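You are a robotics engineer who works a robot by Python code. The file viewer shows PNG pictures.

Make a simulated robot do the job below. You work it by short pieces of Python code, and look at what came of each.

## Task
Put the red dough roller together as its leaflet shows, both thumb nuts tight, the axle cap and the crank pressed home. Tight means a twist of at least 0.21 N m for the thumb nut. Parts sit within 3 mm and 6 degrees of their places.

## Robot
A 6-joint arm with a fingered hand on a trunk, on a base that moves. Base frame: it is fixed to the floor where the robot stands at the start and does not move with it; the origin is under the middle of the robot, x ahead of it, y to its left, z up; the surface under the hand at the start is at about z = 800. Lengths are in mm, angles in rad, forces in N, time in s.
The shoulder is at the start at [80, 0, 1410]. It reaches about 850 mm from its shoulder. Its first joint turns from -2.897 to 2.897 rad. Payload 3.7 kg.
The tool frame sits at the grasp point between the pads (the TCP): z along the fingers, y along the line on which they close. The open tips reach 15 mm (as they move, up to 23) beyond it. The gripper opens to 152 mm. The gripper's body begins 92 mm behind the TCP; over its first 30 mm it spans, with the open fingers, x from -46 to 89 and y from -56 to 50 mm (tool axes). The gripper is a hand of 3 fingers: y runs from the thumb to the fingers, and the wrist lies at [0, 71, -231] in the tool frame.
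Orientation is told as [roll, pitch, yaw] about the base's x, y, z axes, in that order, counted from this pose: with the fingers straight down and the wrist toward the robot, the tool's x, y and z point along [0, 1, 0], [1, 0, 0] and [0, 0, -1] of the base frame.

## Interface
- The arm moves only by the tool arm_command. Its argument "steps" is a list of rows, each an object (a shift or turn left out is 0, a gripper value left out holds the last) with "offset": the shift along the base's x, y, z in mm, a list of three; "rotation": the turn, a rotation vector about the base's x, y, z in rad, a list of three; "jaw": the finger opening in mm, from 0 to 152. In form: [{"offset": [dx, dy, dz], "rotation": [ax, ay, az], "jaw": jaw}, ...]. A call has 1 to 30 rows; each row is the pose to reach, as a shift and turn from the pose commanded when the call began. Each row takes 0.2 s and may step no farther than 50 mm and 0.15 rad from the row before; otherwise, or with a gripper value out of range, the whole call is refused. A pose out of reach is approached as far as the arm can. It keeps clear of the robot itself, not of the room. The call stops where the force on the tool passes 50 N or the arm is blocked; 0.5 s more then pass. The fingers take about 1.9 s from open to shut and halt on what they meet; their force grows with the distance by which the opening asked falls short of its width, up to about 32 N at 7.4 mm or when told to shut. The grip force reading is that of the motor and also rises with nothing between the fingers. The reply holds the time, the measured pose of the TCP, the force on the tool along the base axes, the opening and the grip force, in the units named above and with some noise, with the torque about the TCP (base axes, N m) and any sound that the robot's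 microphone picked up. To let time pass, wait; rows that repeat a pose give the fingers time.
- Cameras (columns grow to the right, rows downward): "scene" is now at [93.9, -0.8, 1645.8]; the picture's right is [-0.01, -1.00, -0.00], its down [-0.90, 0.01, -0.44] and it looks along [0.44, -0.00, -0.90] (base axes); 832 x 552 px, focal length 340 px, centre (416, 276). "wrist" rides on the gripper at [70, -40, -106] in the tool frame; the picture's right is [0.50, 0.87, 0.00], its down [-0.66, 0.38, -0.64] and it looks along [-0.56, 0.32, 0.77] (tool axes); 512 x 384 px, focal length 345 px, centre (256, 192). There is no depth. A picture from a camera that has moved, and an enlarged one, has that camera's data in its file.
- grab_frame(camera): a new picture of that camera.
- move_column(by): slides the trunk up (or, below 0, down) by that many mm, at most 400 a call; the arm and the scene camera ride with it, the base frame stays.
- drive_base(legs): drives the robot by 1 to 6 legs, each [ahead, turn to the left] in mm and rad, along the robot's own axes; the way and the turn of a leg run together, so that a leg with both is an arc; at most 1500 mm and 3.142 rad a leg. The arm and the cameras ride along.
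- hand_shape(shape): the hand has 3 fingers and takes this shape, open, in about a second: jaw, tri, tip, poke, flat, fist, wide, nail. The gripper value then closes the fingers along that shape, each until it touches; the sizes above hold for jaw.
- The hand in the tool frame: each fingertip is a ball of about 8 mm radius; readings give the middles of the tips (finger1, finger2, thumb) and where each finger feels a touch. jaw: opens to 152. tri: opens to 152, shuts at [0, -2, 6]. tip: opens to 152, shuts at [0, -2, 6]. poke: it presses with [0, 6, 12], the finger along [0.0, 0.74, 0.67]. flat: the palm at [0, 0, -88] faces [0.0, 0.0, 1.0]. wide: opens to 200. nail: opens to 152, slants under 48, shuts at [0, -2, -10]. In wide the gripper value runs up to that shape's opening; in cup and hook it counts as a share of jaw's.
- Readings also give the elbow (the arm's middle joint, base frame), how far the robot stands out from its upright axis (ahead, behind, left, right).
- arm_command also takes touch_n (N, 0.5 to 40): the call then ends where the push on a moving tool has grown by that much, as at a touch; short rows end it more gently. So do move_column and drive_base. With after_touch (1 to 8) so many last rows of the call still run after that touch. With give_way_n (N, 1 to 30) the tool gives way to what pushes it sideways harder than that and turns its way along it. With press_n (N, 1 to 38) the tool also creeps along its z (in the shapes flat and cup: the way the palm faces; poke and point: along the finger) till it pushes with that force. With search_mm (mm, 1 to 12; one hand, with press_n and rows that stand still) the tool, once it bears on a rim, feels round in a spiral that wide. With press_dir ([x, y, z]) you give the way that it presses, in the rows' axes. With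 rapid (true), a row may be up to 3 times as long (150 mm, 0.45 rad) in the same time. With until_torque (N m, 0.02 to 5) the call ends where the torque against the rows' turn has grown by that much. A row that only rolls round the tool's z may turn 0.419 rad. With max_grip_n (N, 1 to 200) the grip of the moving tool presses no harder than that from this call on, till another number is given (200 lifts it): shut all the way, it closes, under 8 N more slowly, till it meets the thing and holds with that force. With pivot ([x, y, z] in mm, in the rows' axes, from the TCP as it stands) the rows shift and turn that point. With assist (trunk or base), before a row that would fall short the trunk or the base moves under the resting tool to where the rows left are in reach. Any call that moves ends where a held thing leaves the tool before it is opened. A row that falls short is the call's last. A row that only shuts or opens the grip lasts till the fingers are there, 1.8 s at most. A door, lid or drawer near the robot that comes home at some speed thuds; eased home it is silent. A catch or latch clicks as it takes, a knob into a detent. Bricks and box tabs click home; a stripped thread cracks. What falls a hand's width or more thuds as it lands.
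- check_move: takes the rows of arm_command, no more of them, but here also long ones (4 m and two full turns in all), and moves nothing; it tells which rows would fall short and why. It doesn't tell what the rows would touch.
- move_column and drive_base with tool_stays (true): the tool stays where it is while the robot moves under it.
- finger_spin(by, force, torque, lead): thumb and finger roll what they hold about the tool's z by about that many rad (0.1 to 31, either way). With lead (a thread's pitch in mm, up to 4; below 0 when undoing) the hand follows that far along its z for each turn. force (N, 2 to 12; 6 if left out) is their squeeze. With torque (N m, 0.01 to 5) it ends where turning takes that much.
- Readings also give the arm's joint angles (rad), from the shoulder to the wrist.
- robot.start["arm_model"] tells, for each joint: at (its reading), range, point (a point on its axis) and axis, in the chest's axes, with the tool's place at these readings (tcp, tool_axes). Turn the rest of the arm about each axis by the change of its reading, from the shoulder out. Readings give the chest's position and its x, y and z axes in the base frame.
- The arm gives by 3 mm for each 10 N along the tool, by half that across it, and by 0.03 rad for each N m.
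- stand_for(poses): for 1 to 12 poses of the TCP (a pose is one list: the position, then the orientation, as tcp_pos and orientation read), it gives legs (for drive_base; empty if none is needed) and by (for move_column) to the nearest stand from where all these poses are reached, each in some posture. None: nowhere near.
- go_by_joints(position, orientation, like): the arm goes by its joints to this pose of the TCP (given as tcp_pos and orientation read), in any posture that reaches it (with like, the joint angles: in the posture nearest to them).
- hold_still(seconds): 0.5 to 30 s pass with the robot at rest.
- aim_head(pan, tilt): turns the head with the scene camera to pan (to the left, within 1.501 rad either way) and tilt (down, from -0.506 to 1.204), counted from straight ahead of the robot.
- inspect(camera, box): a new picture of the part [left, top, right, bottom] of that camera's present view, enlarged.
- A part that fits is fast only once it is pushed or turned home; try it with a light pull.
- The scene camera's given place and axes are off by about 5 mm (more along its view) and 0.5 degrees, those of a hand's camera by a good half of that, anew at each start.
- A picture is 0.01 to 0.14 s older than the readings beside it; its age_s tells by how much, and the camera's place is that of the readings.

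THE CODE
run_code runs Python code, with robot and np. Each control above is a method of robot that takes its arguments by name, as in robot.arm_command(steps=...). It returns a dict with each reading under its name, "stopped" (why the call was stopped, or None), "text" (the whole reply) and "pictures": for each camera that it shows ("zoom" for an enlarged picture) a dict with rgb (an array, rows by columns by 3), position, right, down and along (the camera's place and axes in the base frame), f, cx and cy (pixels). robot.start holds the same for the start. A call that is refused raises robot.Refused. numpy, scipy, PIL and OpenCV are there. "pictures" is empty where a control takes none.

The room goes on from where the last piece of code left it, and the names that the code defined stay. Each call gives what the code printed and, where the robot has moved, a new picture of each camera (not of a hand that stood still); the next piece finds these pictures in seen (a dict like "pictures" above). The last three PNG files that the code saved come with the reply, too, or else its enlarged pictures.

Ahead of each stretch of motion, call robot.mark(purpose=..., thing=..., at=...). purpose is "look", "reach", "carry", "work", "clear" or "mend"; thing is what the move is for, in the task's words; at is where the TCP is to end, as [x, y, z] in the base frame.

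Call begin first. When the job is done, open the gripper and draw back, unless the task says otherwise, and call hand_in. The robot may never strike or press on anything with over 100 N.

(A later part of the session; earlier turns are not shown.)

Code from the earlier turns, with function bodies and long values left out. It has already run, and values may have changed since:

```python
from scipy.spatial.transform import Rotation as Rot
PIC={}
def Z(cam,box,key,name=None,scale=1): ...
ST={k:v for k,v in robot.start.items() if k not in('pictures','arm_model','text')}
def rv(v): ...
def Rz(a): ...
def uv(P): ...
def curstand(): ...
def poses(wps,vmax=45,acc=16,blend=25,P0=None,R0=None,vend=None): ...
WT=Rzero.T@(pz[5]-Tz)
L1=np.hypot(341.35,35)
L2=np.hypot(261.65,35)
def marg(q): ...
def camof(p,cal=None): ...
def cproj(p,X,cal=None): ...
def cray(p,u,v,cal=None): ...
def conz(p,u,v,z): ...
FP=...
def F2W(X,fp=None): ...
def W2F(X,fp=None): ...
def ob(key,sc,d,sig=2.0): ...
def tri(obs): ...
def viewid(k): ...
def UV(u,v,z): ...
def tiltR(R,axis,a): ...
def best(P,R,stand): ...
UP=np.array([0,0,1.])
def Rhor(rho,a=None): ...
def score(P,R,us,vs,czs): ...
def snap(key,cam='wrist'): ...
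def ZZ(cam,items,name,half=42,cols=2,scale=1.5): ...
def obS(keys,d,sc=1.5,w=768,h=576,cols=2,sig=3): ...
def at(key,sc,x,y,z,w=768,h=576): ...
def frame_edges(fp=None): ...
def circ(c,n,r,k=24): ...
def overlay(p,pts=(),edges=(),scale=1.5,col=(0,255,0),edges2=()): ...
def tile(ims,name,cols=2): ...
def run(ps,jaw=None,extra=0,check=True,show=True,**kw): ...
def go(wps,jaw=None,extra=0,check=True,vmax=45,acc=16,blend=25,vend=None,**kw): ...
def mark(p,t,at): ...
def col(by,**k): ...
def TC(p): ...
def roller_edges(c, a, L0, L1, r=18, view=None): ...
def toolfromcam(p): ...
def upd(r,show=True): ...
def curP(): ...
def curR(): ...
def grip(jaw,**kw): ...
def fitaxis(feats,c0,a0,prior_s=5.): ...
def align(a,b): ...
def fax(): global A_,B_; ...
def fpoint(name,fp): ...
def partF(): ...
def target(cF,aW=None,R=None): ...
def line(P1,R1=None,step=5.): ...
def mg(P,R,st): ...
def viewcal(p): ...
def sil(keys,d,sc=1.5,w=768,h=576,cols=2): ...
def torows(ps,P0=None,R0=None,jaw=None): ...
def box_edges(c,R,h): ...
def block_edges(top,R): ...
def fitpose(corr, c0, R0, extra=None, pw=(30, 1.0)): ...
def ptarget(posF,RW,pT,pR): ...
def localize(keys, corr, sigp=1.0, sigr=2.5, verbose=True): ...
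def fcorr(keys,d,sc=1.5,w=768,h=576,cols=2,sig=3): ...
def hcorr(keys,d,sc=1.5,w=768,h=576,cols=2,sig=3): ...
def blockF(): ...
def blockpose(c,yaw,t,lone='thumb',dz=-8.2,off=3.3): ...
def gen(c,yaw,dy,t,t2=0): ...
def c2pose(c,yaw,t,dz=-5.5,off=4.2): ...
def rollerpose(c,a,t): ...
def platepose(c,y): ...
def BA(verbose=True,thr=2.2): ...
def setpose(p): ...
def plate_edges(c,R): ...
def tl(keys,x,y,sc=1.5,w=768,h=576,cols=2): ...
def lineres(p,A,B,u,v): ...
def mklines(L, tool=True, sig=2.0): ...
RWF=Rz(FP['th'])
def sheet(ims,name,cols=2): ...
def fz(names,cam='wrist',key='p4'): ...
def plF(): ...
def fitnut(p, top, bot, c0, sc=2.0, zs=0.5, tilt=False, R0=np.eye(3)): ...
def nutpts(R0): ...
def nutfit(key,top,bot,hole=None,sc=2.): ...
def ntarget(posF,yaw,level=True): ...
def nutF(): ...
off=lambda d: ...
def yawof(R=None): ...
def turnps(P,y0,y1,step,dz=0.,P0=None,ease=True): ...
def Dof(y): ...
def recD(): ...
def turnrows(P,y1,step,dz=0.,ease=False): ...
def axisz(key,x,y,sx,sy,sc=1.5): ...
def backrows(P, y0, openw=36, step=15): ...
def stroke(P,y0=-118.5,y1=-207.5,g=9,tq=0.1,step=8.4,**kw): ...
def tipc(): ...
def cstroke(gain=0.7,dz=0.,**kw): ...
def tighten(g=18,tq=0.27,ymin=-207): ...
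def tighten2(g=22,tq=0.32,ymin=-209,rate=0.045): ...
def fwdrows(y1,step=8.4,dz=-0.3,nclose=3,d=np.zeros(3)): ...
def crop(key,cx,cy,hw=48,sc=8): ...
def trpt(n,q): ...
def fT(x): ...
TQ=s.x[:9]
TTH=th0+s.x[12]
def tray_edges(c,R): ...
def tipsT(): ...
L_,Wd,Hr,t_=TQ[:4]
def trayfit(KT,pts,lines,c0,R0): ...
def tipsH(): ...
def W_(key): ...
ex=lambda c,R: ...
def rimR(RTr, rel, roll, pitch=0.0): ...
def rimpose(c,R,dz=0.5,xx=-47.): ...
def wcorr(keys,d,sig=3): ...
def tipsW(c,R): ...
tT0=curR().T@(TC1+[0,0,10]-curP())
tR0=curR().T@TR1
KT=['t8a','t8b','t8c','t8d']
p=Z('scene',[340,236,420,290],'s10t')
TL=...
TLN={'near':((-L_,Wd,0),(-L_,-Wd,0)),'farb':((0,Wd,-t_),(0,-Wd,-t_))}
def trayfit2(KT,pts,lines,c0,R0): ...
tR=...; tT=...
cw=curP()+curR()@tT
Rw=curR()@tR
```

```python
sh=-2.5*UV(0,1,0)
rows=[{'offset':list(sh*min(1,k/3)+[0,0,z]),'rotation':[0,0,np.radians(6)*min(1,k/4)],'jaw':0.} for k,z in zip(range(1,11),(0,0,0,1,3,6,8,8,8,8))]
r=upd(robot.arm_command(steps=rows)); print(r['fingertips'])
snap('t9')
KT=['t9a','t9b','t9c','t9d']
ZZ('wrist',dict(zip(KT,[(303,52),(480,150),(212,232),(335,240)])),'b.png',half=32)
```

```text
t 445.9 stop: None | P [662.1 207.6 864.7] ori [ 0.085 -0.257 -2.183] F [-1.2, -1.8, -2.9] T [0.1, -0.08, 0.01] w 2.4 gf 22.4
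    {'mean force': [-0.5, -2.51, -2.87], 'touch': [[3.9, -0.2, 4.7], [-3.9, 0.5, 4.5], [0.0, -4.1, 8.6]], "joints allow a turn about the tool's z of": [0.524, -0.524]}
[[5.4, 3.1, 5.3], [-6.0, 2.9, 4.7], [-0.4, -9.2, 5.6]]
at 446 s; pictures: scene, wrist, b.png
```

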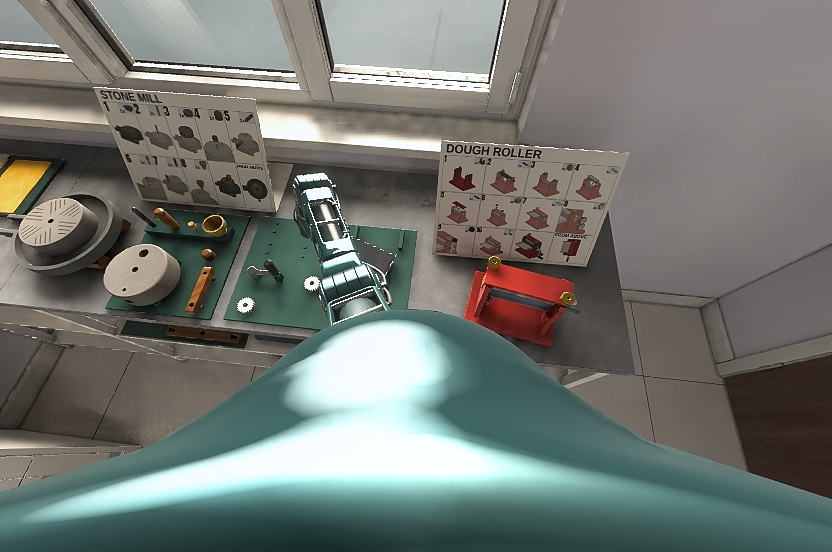

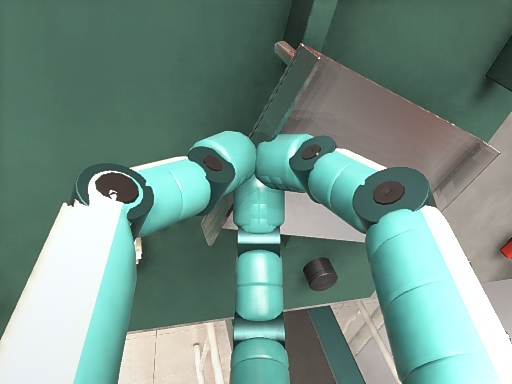

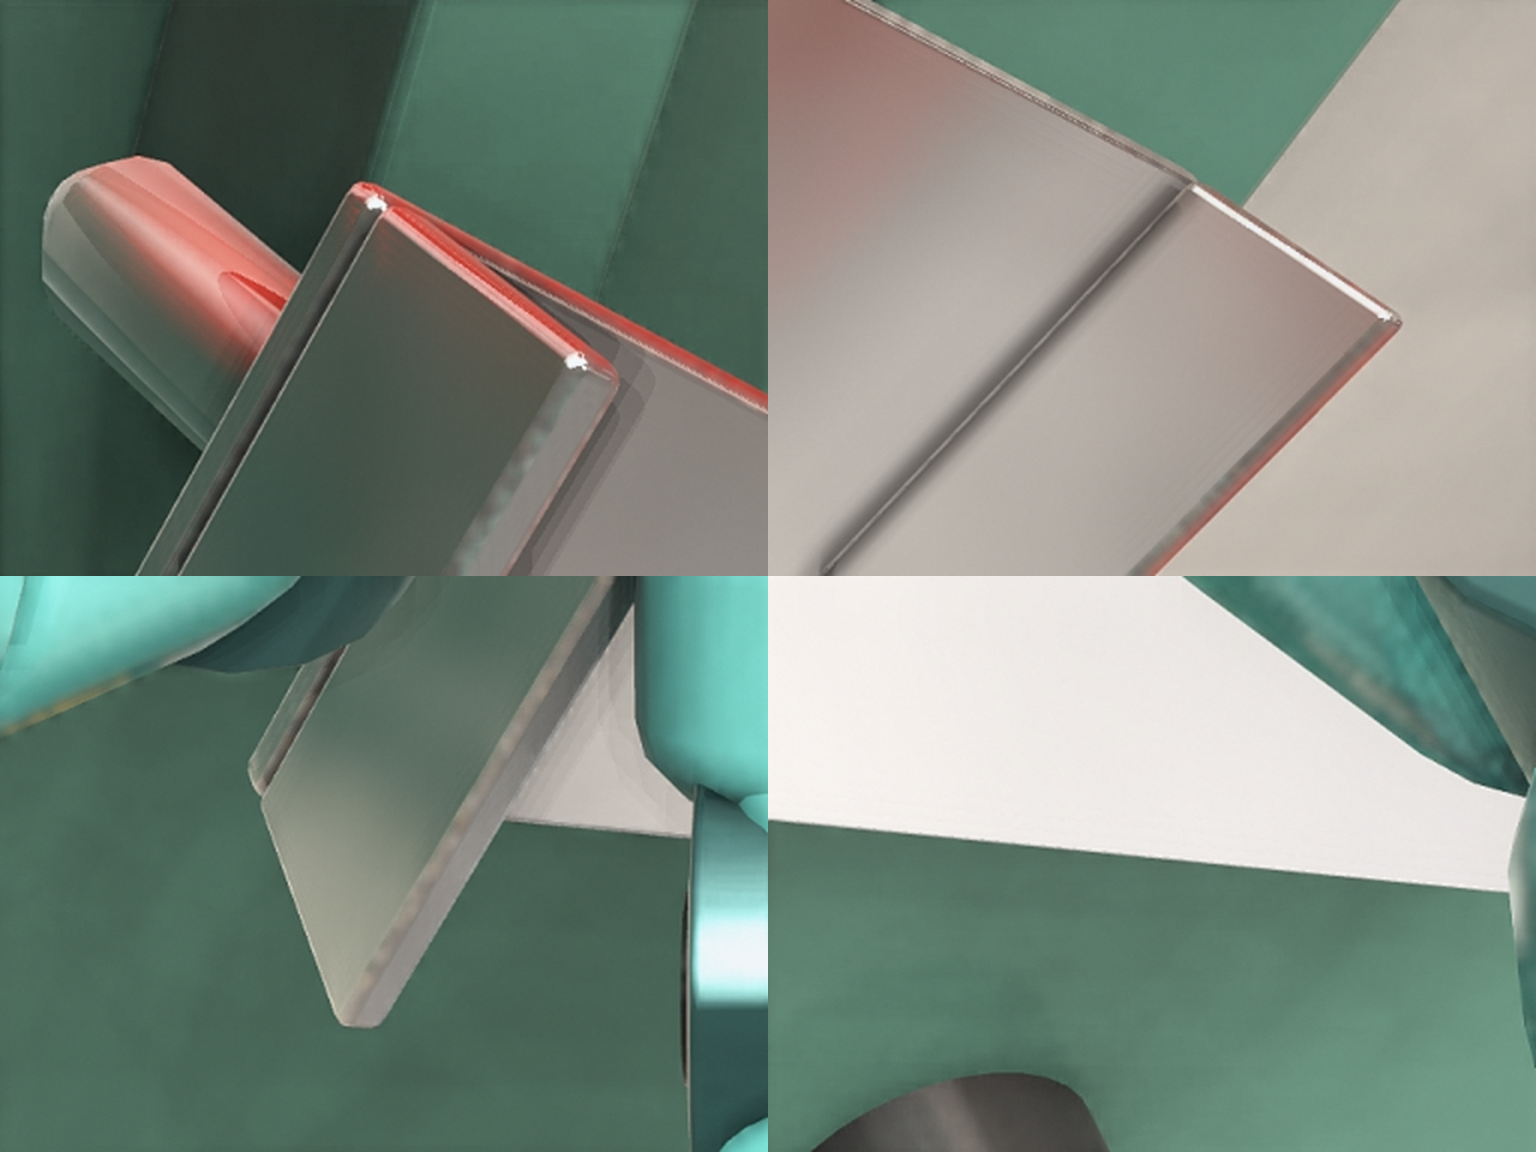

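```python
tT,tR=trayfit2(KT,[('ftL',(572,358)),('fbL',(356,182)),('ftR',(1403,322)),('fiR',(1189,184)),('ntL',(337,1020)),('nbL',(247,766))],[('near',(770,819)),('near',(1508,891)),('near',(690,836))],tT,tR)
cw=curP()+curR()@tT; Rw=curR()@tR
for n in ('tipL','tipR','fbR','fbL'): print(n,uv(cw+Rw@trpt(n,TQ)).round(1))
print('nbR',uv(cw+Rw@np.array([-L_,-Wd,-t_])).round(1))
snap('s11n','scene'); p=Z('scene',[340,236,420,290],'s11t'); overlay(p,edges=tray_edges(cw,Rw),scale=1.3).save('a.png')
```

```text
res [ 0.5  0.  -0.4  0.2  0.1  0.4 -0.1 -0.8 -0.  -0.2 -0.1 -0.2  0.   0.4  0.1] sd [0.112 0.13  0.236 0.002 0.002 0.001]
in hand [45.2 59.8 42.8] world [599.3 310.  842.4] yaw,pitch,roll [-34.1   2.9   5.3]
tips [[-42.5  65.4  10.3]
 [-53.9  65.7   9.3]
 [-47.8  76.8   5. ]]
tipL [613.  379.2 826.7]
tipR [571.8 249.3 814.1]
fbR [577.2 240.6 834.1]
fbL [621.3 379.6 847.6]
nbR [492.  267.2 838.7]
at 446 s; pictures: a.png
```

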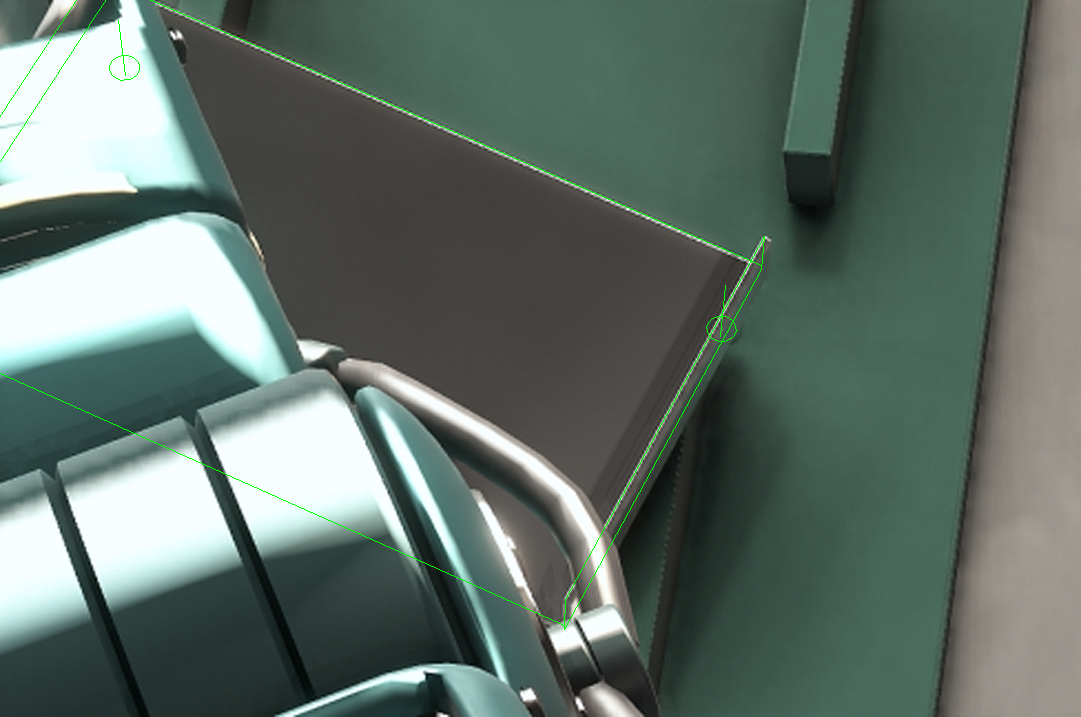

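```python
def rimpose2(c,R,roll,pitch=0.,xx=-46.,d=11.7,h=7.4,rp=14.):
    Rp=rimR(R,-90,np.radians(roll),np.radians(pitch)); return c+R@np.array([xx,Wd-t_-d,h])-Rp@np.array([0,rp/2,6]),Rp
cw=curP()+curR()@tT; Rw=curR()@tR
cT_=cw.copy(); cT_[2]=835.7; RT_=Rz(np.radians(-34))
st=curstand()
for roll in (35,40,45):
  for pitch in (0,5):
    P,R=rimpose2(cT_,RT_,roll,pitch)
    print(roll,pitch,[mg(P,R,(st[0],st[1],st[2],st[3]+dz)) for dz in (0,-20,-40,-60)],'| frame',[[mg(*rimpose2(F2W((x,0,z)),RWF,roll,pitch),(st[0],st[1],st[2],1469+dz))[0] for x,z in ((-25,92),(-25,118),(-65,120))] for dz in (0,-75)])
print(ST['trunk travel left (down, up)'])
```

```text
35 0 [None, None, None, None] | frame [[0.27, 0.17, 0.15], [-0.01, -0.11, -0.14]]
35 5 [None, None, None, None] | frame [[0.35, 0.25, 0.24], [0.07, -0.03, -0.06]]
40 0 [None, None, None, None] | frame [[0.3, 0.2, 0.18], [0.02, -0.08, -0.11]]
40 5 [None, None, None, None] | frame [[0.38, 0.28, 0.27], [0.1, -0.0, -0.03]]
45 0 [None, None, None, None] | frame [[0.32, 0.23, 0.2], [0.04, -0.05, -0.08]]
45 5 [None, None, None, None] | frame [[0.41, 0.31, 0.29], [0.12, 0.02, 0.0]]
[-755.0, 85.0]
at 446 s; pictures: none, as the robot has not moved
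```

```python
for roll in (30,35,40):
  for pitch in (0,5,10):
    P,R=rimpose2(cT_,RT_,roll,pitch)
    W=P+R@np.array([0,71,-231]); 
    print(roll,pitch,uv(W).round(0),[(dz,mg(P,R,(st[0],st[1],st[2],st[3]+dz))) for dz in (0,-40,-80,-120,-160)])
print(WT,L1,L2, mg(curP(),curR(),st), ST['joint angles'])
```

```text
30 0 [ 592.  441. 1080.] [(0, None), (-40, None), (-80, (0.43, 0.47, 2.4)), (-120, (0.49, 0.73, 2.4)), (-160, (0.35, 0.88, 2.5))]
30 5 [ 572.  447. 1079.] [(0, None), (-40, None), (-80, (0.54, 0.7, 2.5)), (-120, (0.48, 0.88, 2.5)), (-160, (0.34, 1.0, 2.5))]
30 10 [ 553.  453. 1077.] [(0, None), (-40, (0.5, 0.57, 2.5)), (-80, (0.51, 0.83, 2.5)), (-120, (0.48, 0.98, 2.5)), (-160, (0.35, 1.09, 2.5))]
35 0 [ 598.  461. 1074.] [(0, None), (-40, None), (-80, None), (-120, (0.34, 0.37, 2.5)), (-160, (0.4, 0.66, 2.5))]
35 5 [ 579.  467. 1073.] [(0, None), (-40, None), (-80, None), (-120, (0.51, 0.65, 2.5)), (-160, (0.38, 0.82, 2.5))]
35 10 [ 560.  473. 1070.] [(0, None), (-40, None), (-80, (0.47, 0.56, 2.5)), (-120, (0.49, 0.79, 2.5)), (-160, (0.37, 0.93, 2.5))]
40 0 [ 604.  480. 1066.] [(0, None), (-40, None), (-80, None), (-120, None), (-160, None)]
40 5 [ 585.  485. 1065.] [(0, None), (-40, None), (-80, None), (-120, None), (-160, (0.47, 0.55, 2.5))]
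40 10 [ 567.  491. 1062.] [(0, None), (-40, None), (-80, None), (-120, (0.44, 0.47, 2.6)), (-160, (0.43, 0.71, 2.5))]
[  -0.006   70.695 -230.551] 343.13965451401856 263.9805343202411 (0.68, 0.92, 2.3) [-0.407, 0.639, 0.0, 0.925, 0.257, -1.194, 2.318]
at 446 s; pictures: none, as the robot has not moved
```

```python
cS=UV(566,296,835.7); RS=Rz(TTH)
P,R=rimpose2(cS,RS,40,0)
print([(dz,mg(P,R,(st[0],st[1],st[2],st[3]+dz))) for dz in (-30,-45,-60)])
mark('mend','tray',P)
r=col(-50,tool_stays=True)
cw=curP()+curR()@tT; Rw=curR()@tR
pinL=cw+Rw@np.array([-47,Wd-1,6]); yaw0=np.arctan2(Rw[1,0],Rw[0,0]); dy=TTH-yaw0
pinE=cS+RS@np.array([-47,Wd-1,6])
pR_=cw+Rw@np.array([-6.7,-68.4,0])
P0=curP();R0=curR(); ps=[]
n=10
for k in range(1,n+1):
    f=k/n; fr=np.clip(f/0.85,0,1); fr=fr*fr*(3-2*fr); fs=np.clip((f-0.15)/0.85,0,1); fs=fs*fs*(3-2*fs)
    Rr=Rz(dy*fr); full=pR_+Rz(dy)@(pinL-pR_); sh=pinE-full; shz=sh[2]; sh=sh.copy(); sh[2]=0
    P=pR_+Rr@(P0-pR_)+sh*fs+UV(0,-2,0)*min(1,3*f)*(1-fs)+[0,0,(shz+3)*min(1,f*1.5)-3*max(0,f-0.7)/0.3]
    ps.append((P,Rr@R0))
    cc=P+Rr@R0@tT; RR=Rr@R0@tR; print(uv(cc+RR@trpt('coneL',TQ)).round(0),uv(cc+RR@trpt('coneR',TQ)).round(0))
```

```text
[(-30, (0.56, 0.71, 2.3)), (-45, (0.49, 0.81, 2.3)), (-60, (0.42, 0.89, 2.3))]
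t 447.4 stop: None | P [661.4 206.8 865.4] ori [ 0.085 -0.258 -2.184] F [-0.7, -3.6, -2.4] T [0.11, -0.07, 0.04] w 2.4 gf 22.1
    {'touch': [[3.8, 0.4, 4.5], [-4.2, -0.1, 3.9], [0.0, -4.7, 7.8]]}
[611. 378. 828.] [571. 247. 816.]
[607. 378. 826.] [571. 247. 814.]
[600. 378. 824.] [570. 245. 812.]
[592. 377. 822.] [568. 243. 810.]
[582. 376. 820.] [566. 240. 808.]
[573. 374. 818.] [564. 238. 806.]
[566. 371. 817.] [561. 235. 805.]
[561. 369. 816.] [559. 233. 804.]
[559. 368. 815.] [558. 231. 803.]
[559. 367. 814.] [557. 231. 802.]
at 447 s; pictures: scene, wrist
```

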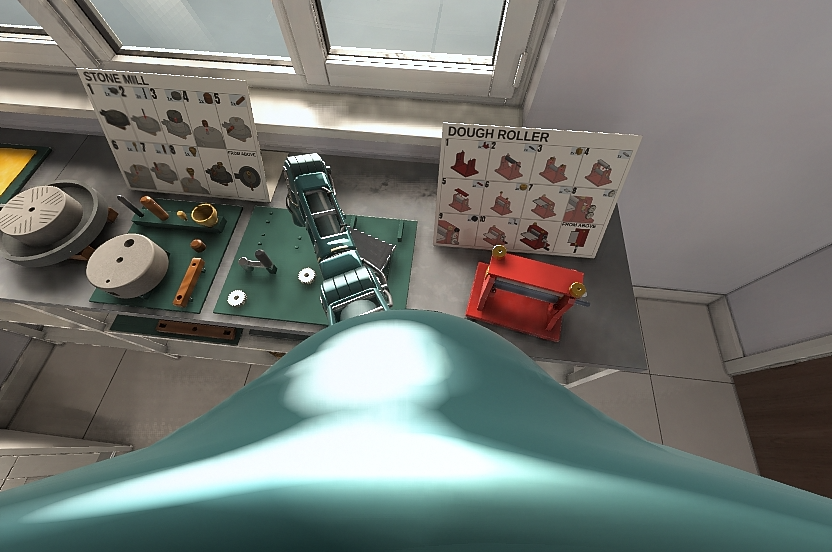

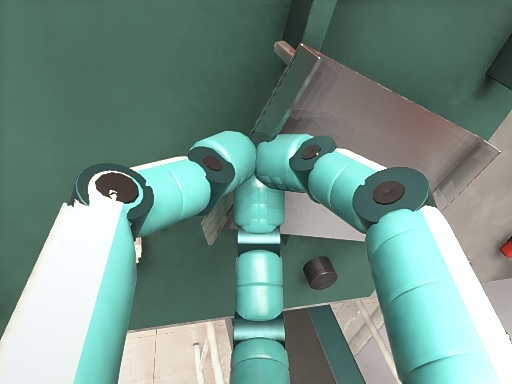

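```python
ps2=[]
for k,(P,R) in enumerate(ps):
    f=min(1,(k+1)/n*1.3); ax=(R@tR)[:,0]; Rr=rv(-ax*np.radians(5)*f); pv=P+R@np.array([0,-3,6.])
    ps2.append((pv+Rr@(P-pv),Rr@R))
r=run(ps2,extra=2,touch_n=9); print(r['fingertips'])
snap('t10')
KT=['t10a','t10b','t10c','t10d']
ZZ('wrist',dict(zip(KT,[(303,52),(480,150),(212,232),(335,240)])),'b.png',half=32)
```

```text
t 450.8 stop: None | P [601.2 202.9 850.6] ori [ 0.087 -0.35  -1.876] F [-0.1, 0.3, -2.5] T [0.14, -0.06, 0.0] w 2.4 gf 21.8
    {'mean force': [-0.16, 0.15, -2.23], 'touch': [[3.5, 0.2, 4.3], [-3.1, 0.7, 4.0], [0.3, -4.7, 7.6]], "joints allow a turn about the tool's z of": [0.873, -1.047]}
[[5.4, 3.1, 5.3], [-6.0, 2.9, 4.7], [-0.4, -9.2, 5.6]]
at 451 s; pictures: scene, wrist, b.png
```

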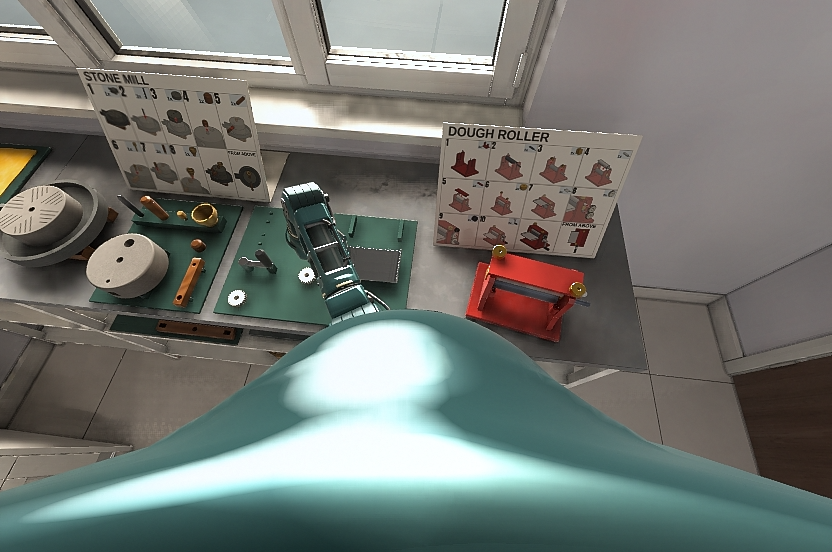

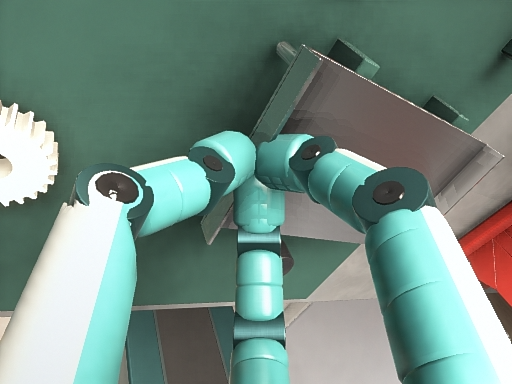

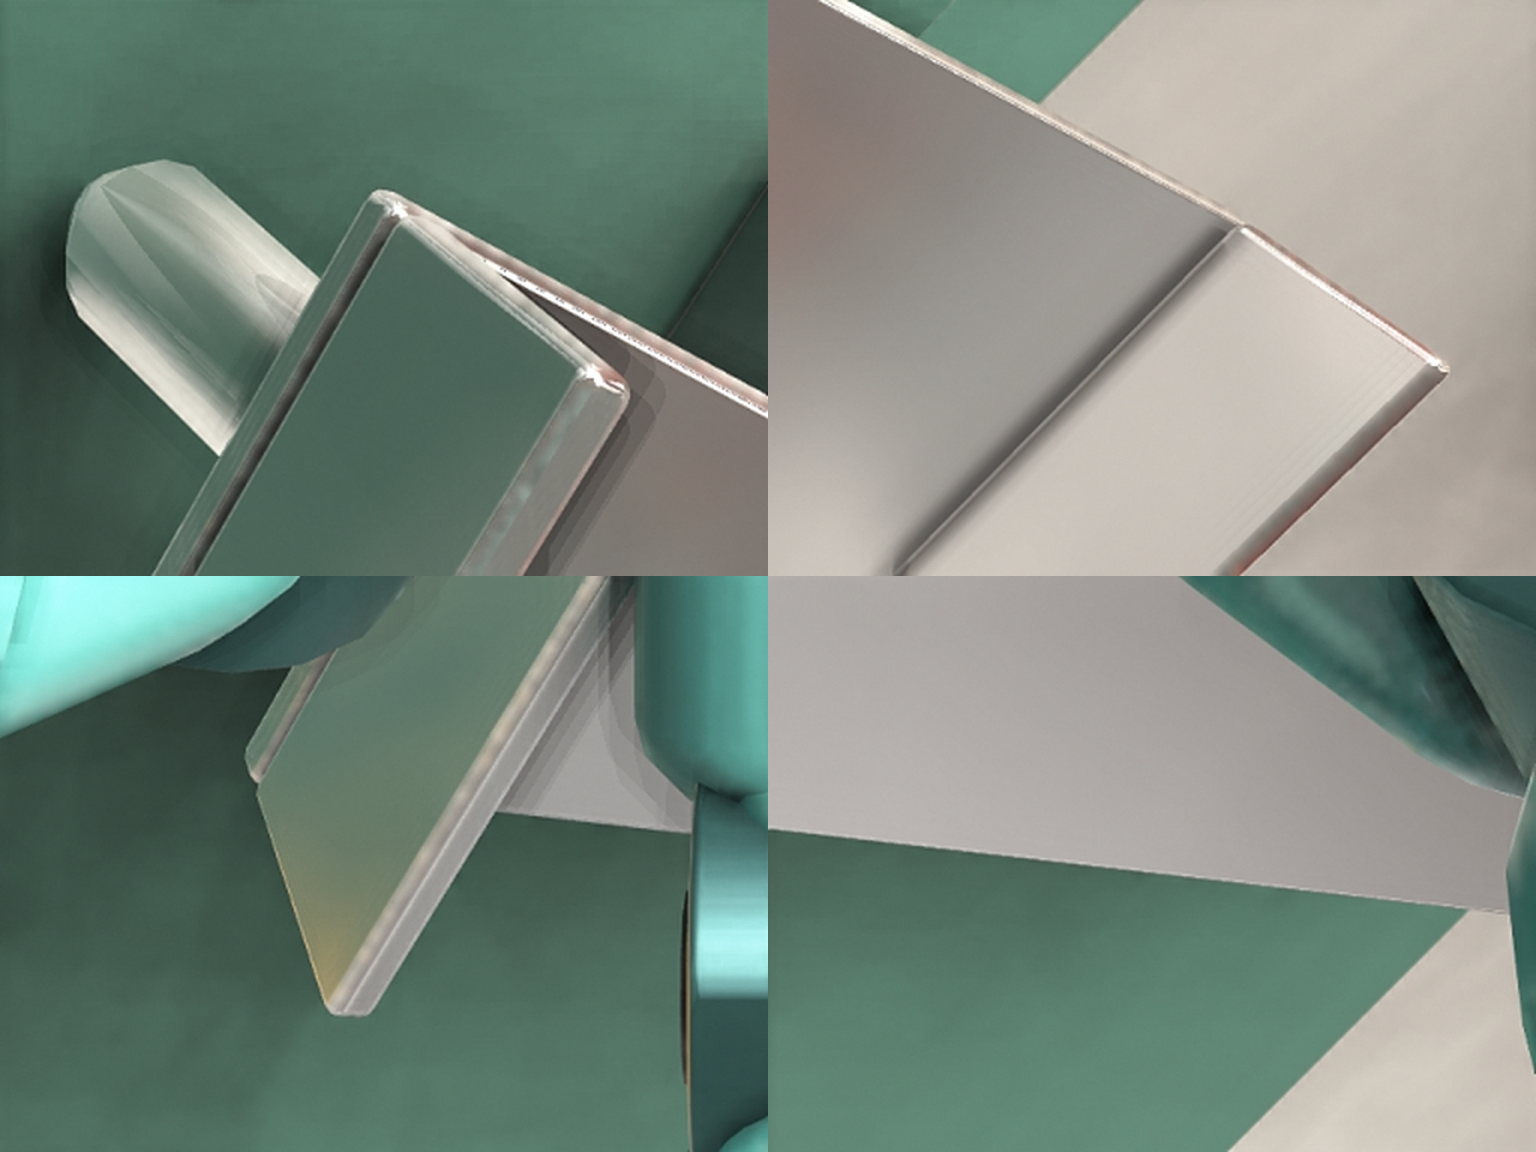

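```python
tT,tR=trayfit2(KT,[('ftL',(589,371)),('fbL',(376,190)),('ftR',(1450,370)),('fiR',(1239,227)),('ntL',(328,1010)),('nbL',(244,757))],[('near',(770,828)),('near',(1506,913)),('near',(690,832))],tT,tR)
cw=curP()+curR()@tT; Rw=curR()@tR
for n in ('tipL','tipR','fbR','fbL'): print(n,uv(cw+Rw@trpt(n,TQ)).round(1))
print('nbR',uv(cw+Rw@np.array([-L_,-Wd,-t_])).round(1),'nbL',uv(cw+Rw@np.array([-L_,Wd,-t_])).round(1))
```

```text
res [ 0.1  0.1 -0.   0.2  0.3  0.4 -0.4 -0.9 -0.2  0.   0.1 -0.7  0.2  0.3  0.3] sd [0.111 0.131 0.236 0.002 0.002 0.001]
in hand [45.3 60.7 40.9] world [565.3 297.3 836.8] yaw,pitch,roll [-16.8   2.1  -1. ]
tips [[-42.5  65.4   9.9]
 [-53.9  65.5   9.1]
 [-47.9  76.8   4.9]]
tipL [557.9 365.3 813.4]
tipR [557.7 228.5 815.7]
fbR [565.2 224.  836.5]
fbL [565.4 370.5 834. ]
nbR [475.8 224.2 839.7] nbL [476.  370.6 837.2]
at 451 s; pictures: none, as the robot has not moved
```

```python
mark('carry','tray',curP()+[0,0,124])
r=col(124); print(r['fingertips'])
snap('t11')
KT=['t11a','t11b','t11c','t11d']
ZZ('wrist',dict(zip(KT,[(303,52),(480,150),(212,232),(335,240)])),'b.png',half=32)
```

```text
t 452.9 stop: None | P [600.6 202.9 973.5] ori [ 0.087 -0.351 -1.876] F [-0.3, 0.5, -1.6] T [0.14, -0.03, 0.01] w 2.4 gf 22.1
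    {'touch': [[3.9, -0.1, 4.7], [-2.9, 0.1, 3.7], [0.0, -4.9, 8.5]]}
[[5.4, 3.1, 5.3], [-6.0, 2.9, 4.7], [-0.4, -9.2, 5.6]]
at 453 s; pictures: scene, wrist, b.png
```

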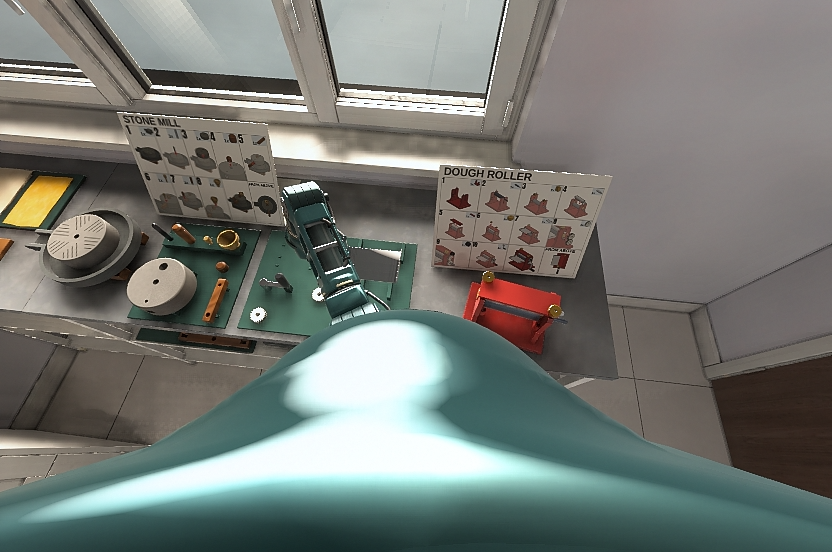

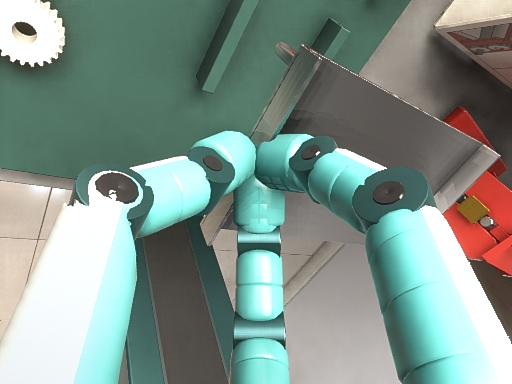

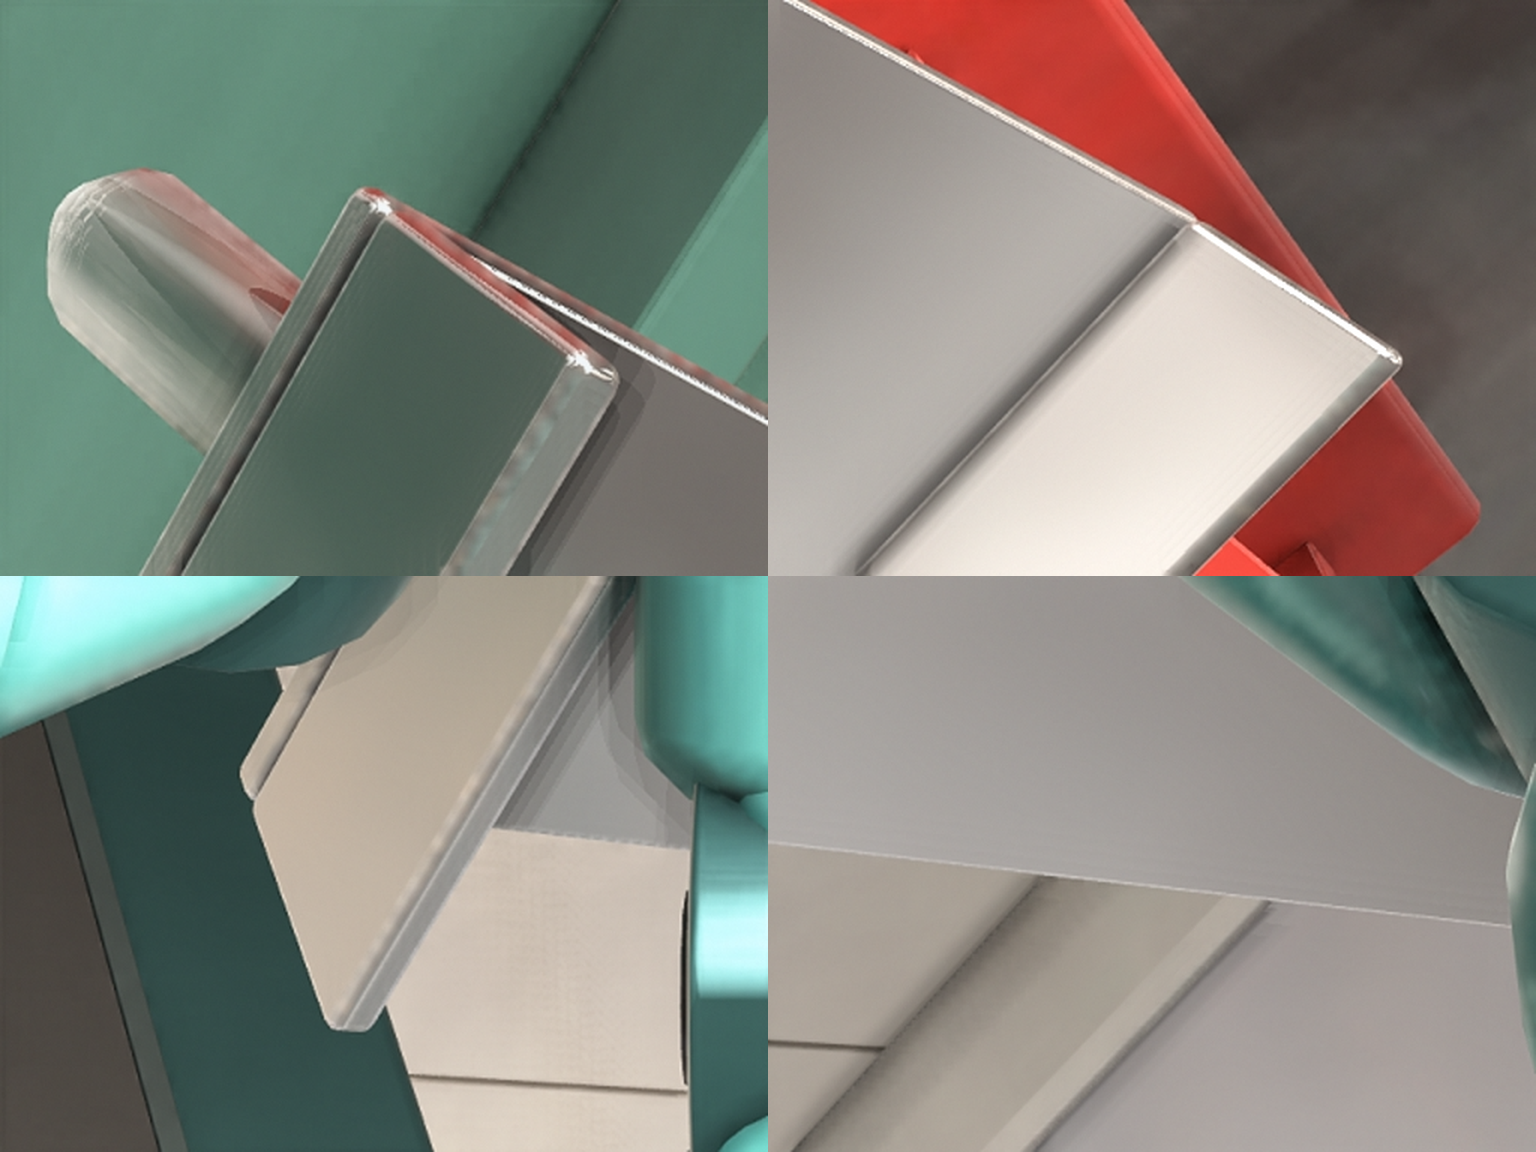

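```python
tT,tR=trayfit2(KT,[('ftL',(575,358)),('fbL',(363,187)),('ftR',(1404,359)),('fiR',(1191,223)),('ntL',(328,1025)),('nbL',(239,772))],[('near',(770,842)),('near',(1506,927)),('near',(685,849))],tT,tR)
def ttarget(pF,yaw=0.): return ptarget(pF,Rz(FP['th']+yaw),tT,tR)
wp=[ttarget((-35,215,140),0.06),ttarget((-60,110,126),0.0),ttarget((-58,10,119)),ttarget((-49,0,118))]
ps=poses(wp,vmax=30,acc=6,blend=45,vend=5)
for P,R in ps:
    cc=P+R@tT; RR=R@tR; print(W2F(cc+RR@trpt('fbR',TQ)).round(0),W2F(cc+RR@trpt('fbL',TQ)).round(0),mg(P,R,curstand())[0])
```

```text
res [ 0.6 -0.  -0.7  0.2  0.2  0.7 -0.2 -0.9 -0.1 -0.1  0.1 -0.2  0.3  0.1 -0. ] sd [0.112 0.13  0.236 0.002 0.002 0.001]
in hand [44.5 60.4 42.4] world [564.  296.8 958.3] yaw,pitch,roll [-17.2   3.3  -0.7]
tips [[-42.4  65.4  10.2]
 [-53.8  65.5   9.1]
 [-47.8  76.8   5. ]]
[ 34. 298. 148.] [  8. 442. 146.] 0.41
[ 29. 287. 148.] [  5. 431. 146.] 0.39
[ 22. 270. 147.] [ -0. 415. 145.] 0.37
[ 13. 247. 145.] [ -7. 392. 144.] 0.35
[  1. 220. 143.] [-16. 365. 142.] 0.33
[-10. 192. 142.] [-24. 337. 141.] 0.32
[-21. 164. 140.] [-32. 310. 139.] 0.31
[-31. 136. 137.] [-40. 282. 137.] 0.3
[-40. 108. 134.] [-46. 254. 134.] 0.3
[-48.  79. 130.] [-52. 226. 130.] 0.29
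[-54.  51. 127.] [-56. 198. 127.] 0.28
[-58.  23. 124.] [-59. 169. 124.] 0.26
[-59.  -5. 121.] [-59. 141. 121.] 0.23
[-58. -29. 120.] [-58. 118. 120.] 0.21
[-57. -47. 118.] [-57.  99. 118.] 0.18
[-56. -61. 117.] [-56.  85. 117.] 0.17
[-52. -70. 117.] [-52.  77. 117.] 0.16
[-49. -73. 116.] [-49.  73. 116.] 0.15
at 453 s; pictures: none, as the robot has not moved
```

```python
mark('carry','tray',ttarget((-25.1,0,92))[0])
r=run(ps,extra=2); print(r['fingertips'])
snap('t12')
def sock_edges(): return sum([circ(F2W((FP['xk'],s*FP['yk'],FP['zsk'])),UP,rr) for s in (1,-1) for rr in (7.5,3.4)],[])
def trW(): return curP()+curR()@tT,curR()@tR
overlay(PIC['t12'],edges=frame_edges()+sock_edges(),edges2=tray_edges(*trW()),scale=2.5).save('a.png')
```

```text
t 457.0 stop: None | P [379.2 -93.8 941.6] ori [ 0.146 -0.336 -2.073] F [0.2, -0.6, -2.2] T [0.12, -0.05, 0.0] w 2.4 gf 22.2
    {'mean force': [-0.11, -0.18, -1.84], 'touch': [[2.9, -0.6, 5.0], [-2.7, 0.3, 3.4], [0.4, -5.4, 7.6]], "joints allow a turn about the tool's z of": [1.396, -0.175]}
[[5.4, 3.1, 5.3], [-6.0, 2.9, 4.7], [-0.4, -9.2, 5.6]]
at 457 s; pictures: scene, wrist, a.png
```

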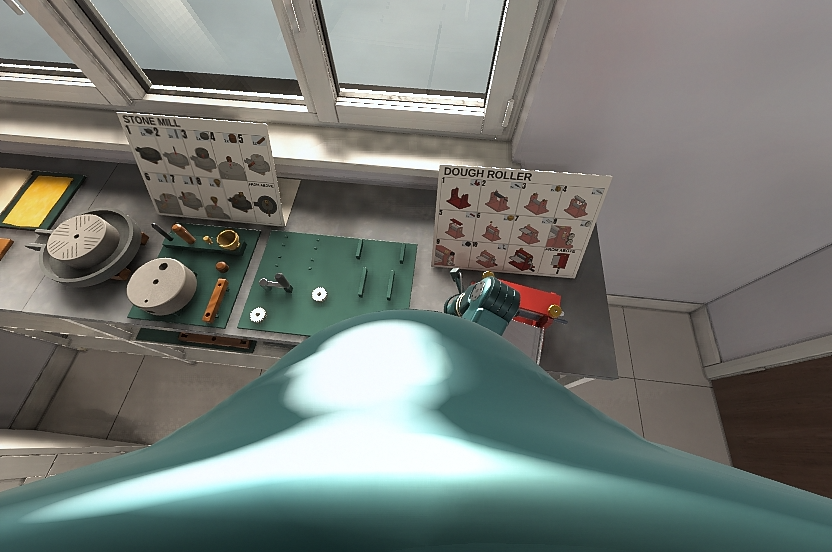

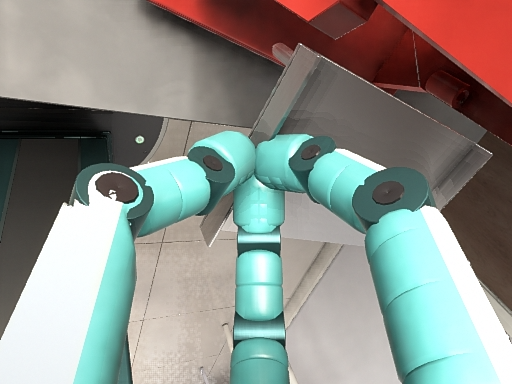

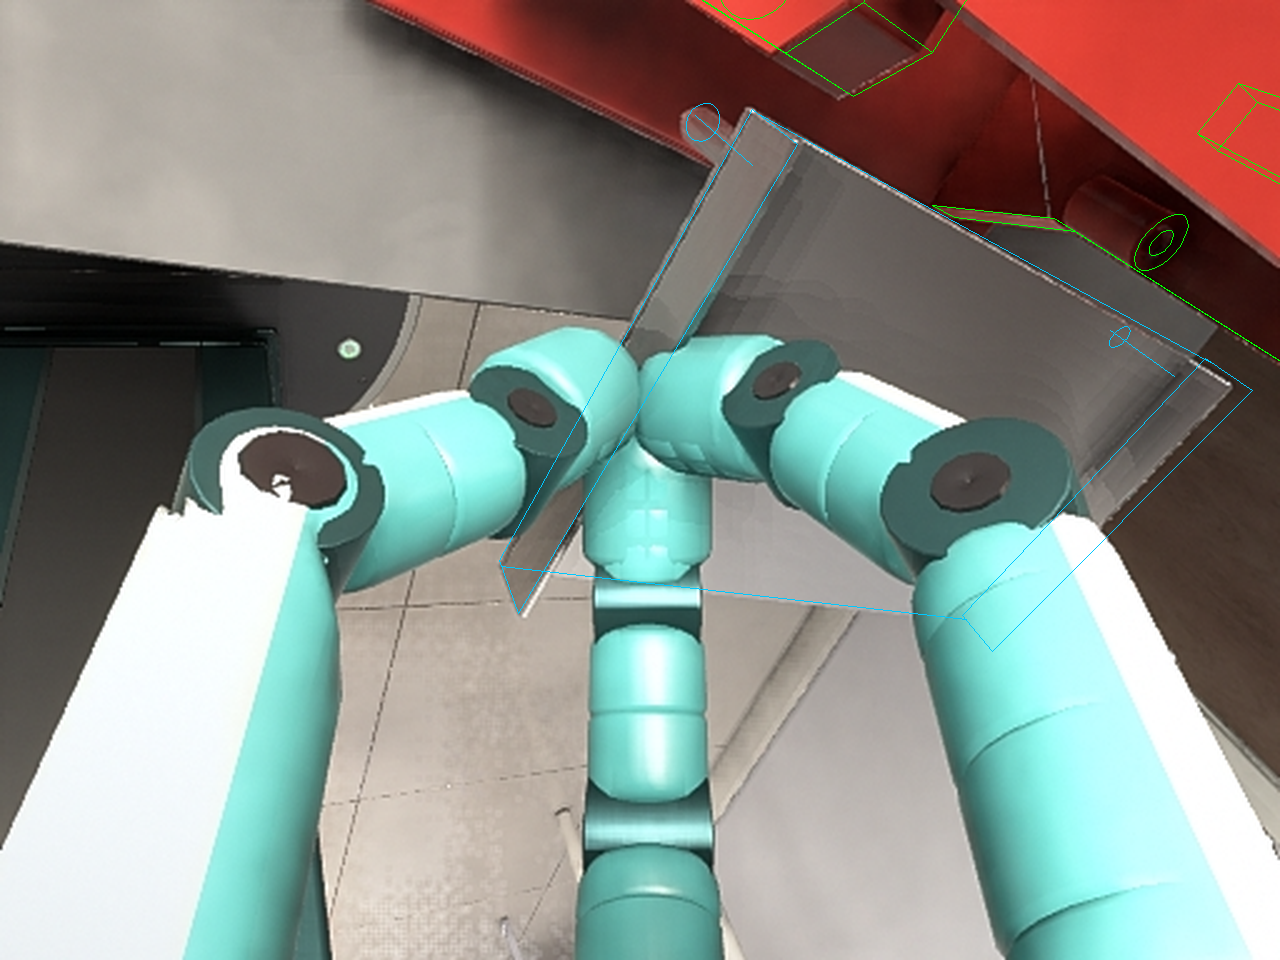

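```python
KT=['t12a','t12b','t12c','t12d']
ZZ('wrist',dict(zip(KT,[(303,52),(480,150),(212,232),(335,240)])),'b.png',half=32)
KF=['t12e','t12f','t12g','t12h']
ZZ('wrist',dict(zip(KF,[(345,24),(455,92),(400,85),(480,60)])),'a.png',half=36)
sheet([overlay(PIC[k],edges=frame_edges()+sock_edges(),edges2=plate_edges(F2W((0,-0.6,152.5)),RWF),scale=1.5) for k in KF],'c.png')
```

```text
at 457 s; pictures: b.png, a.png, c.png
```

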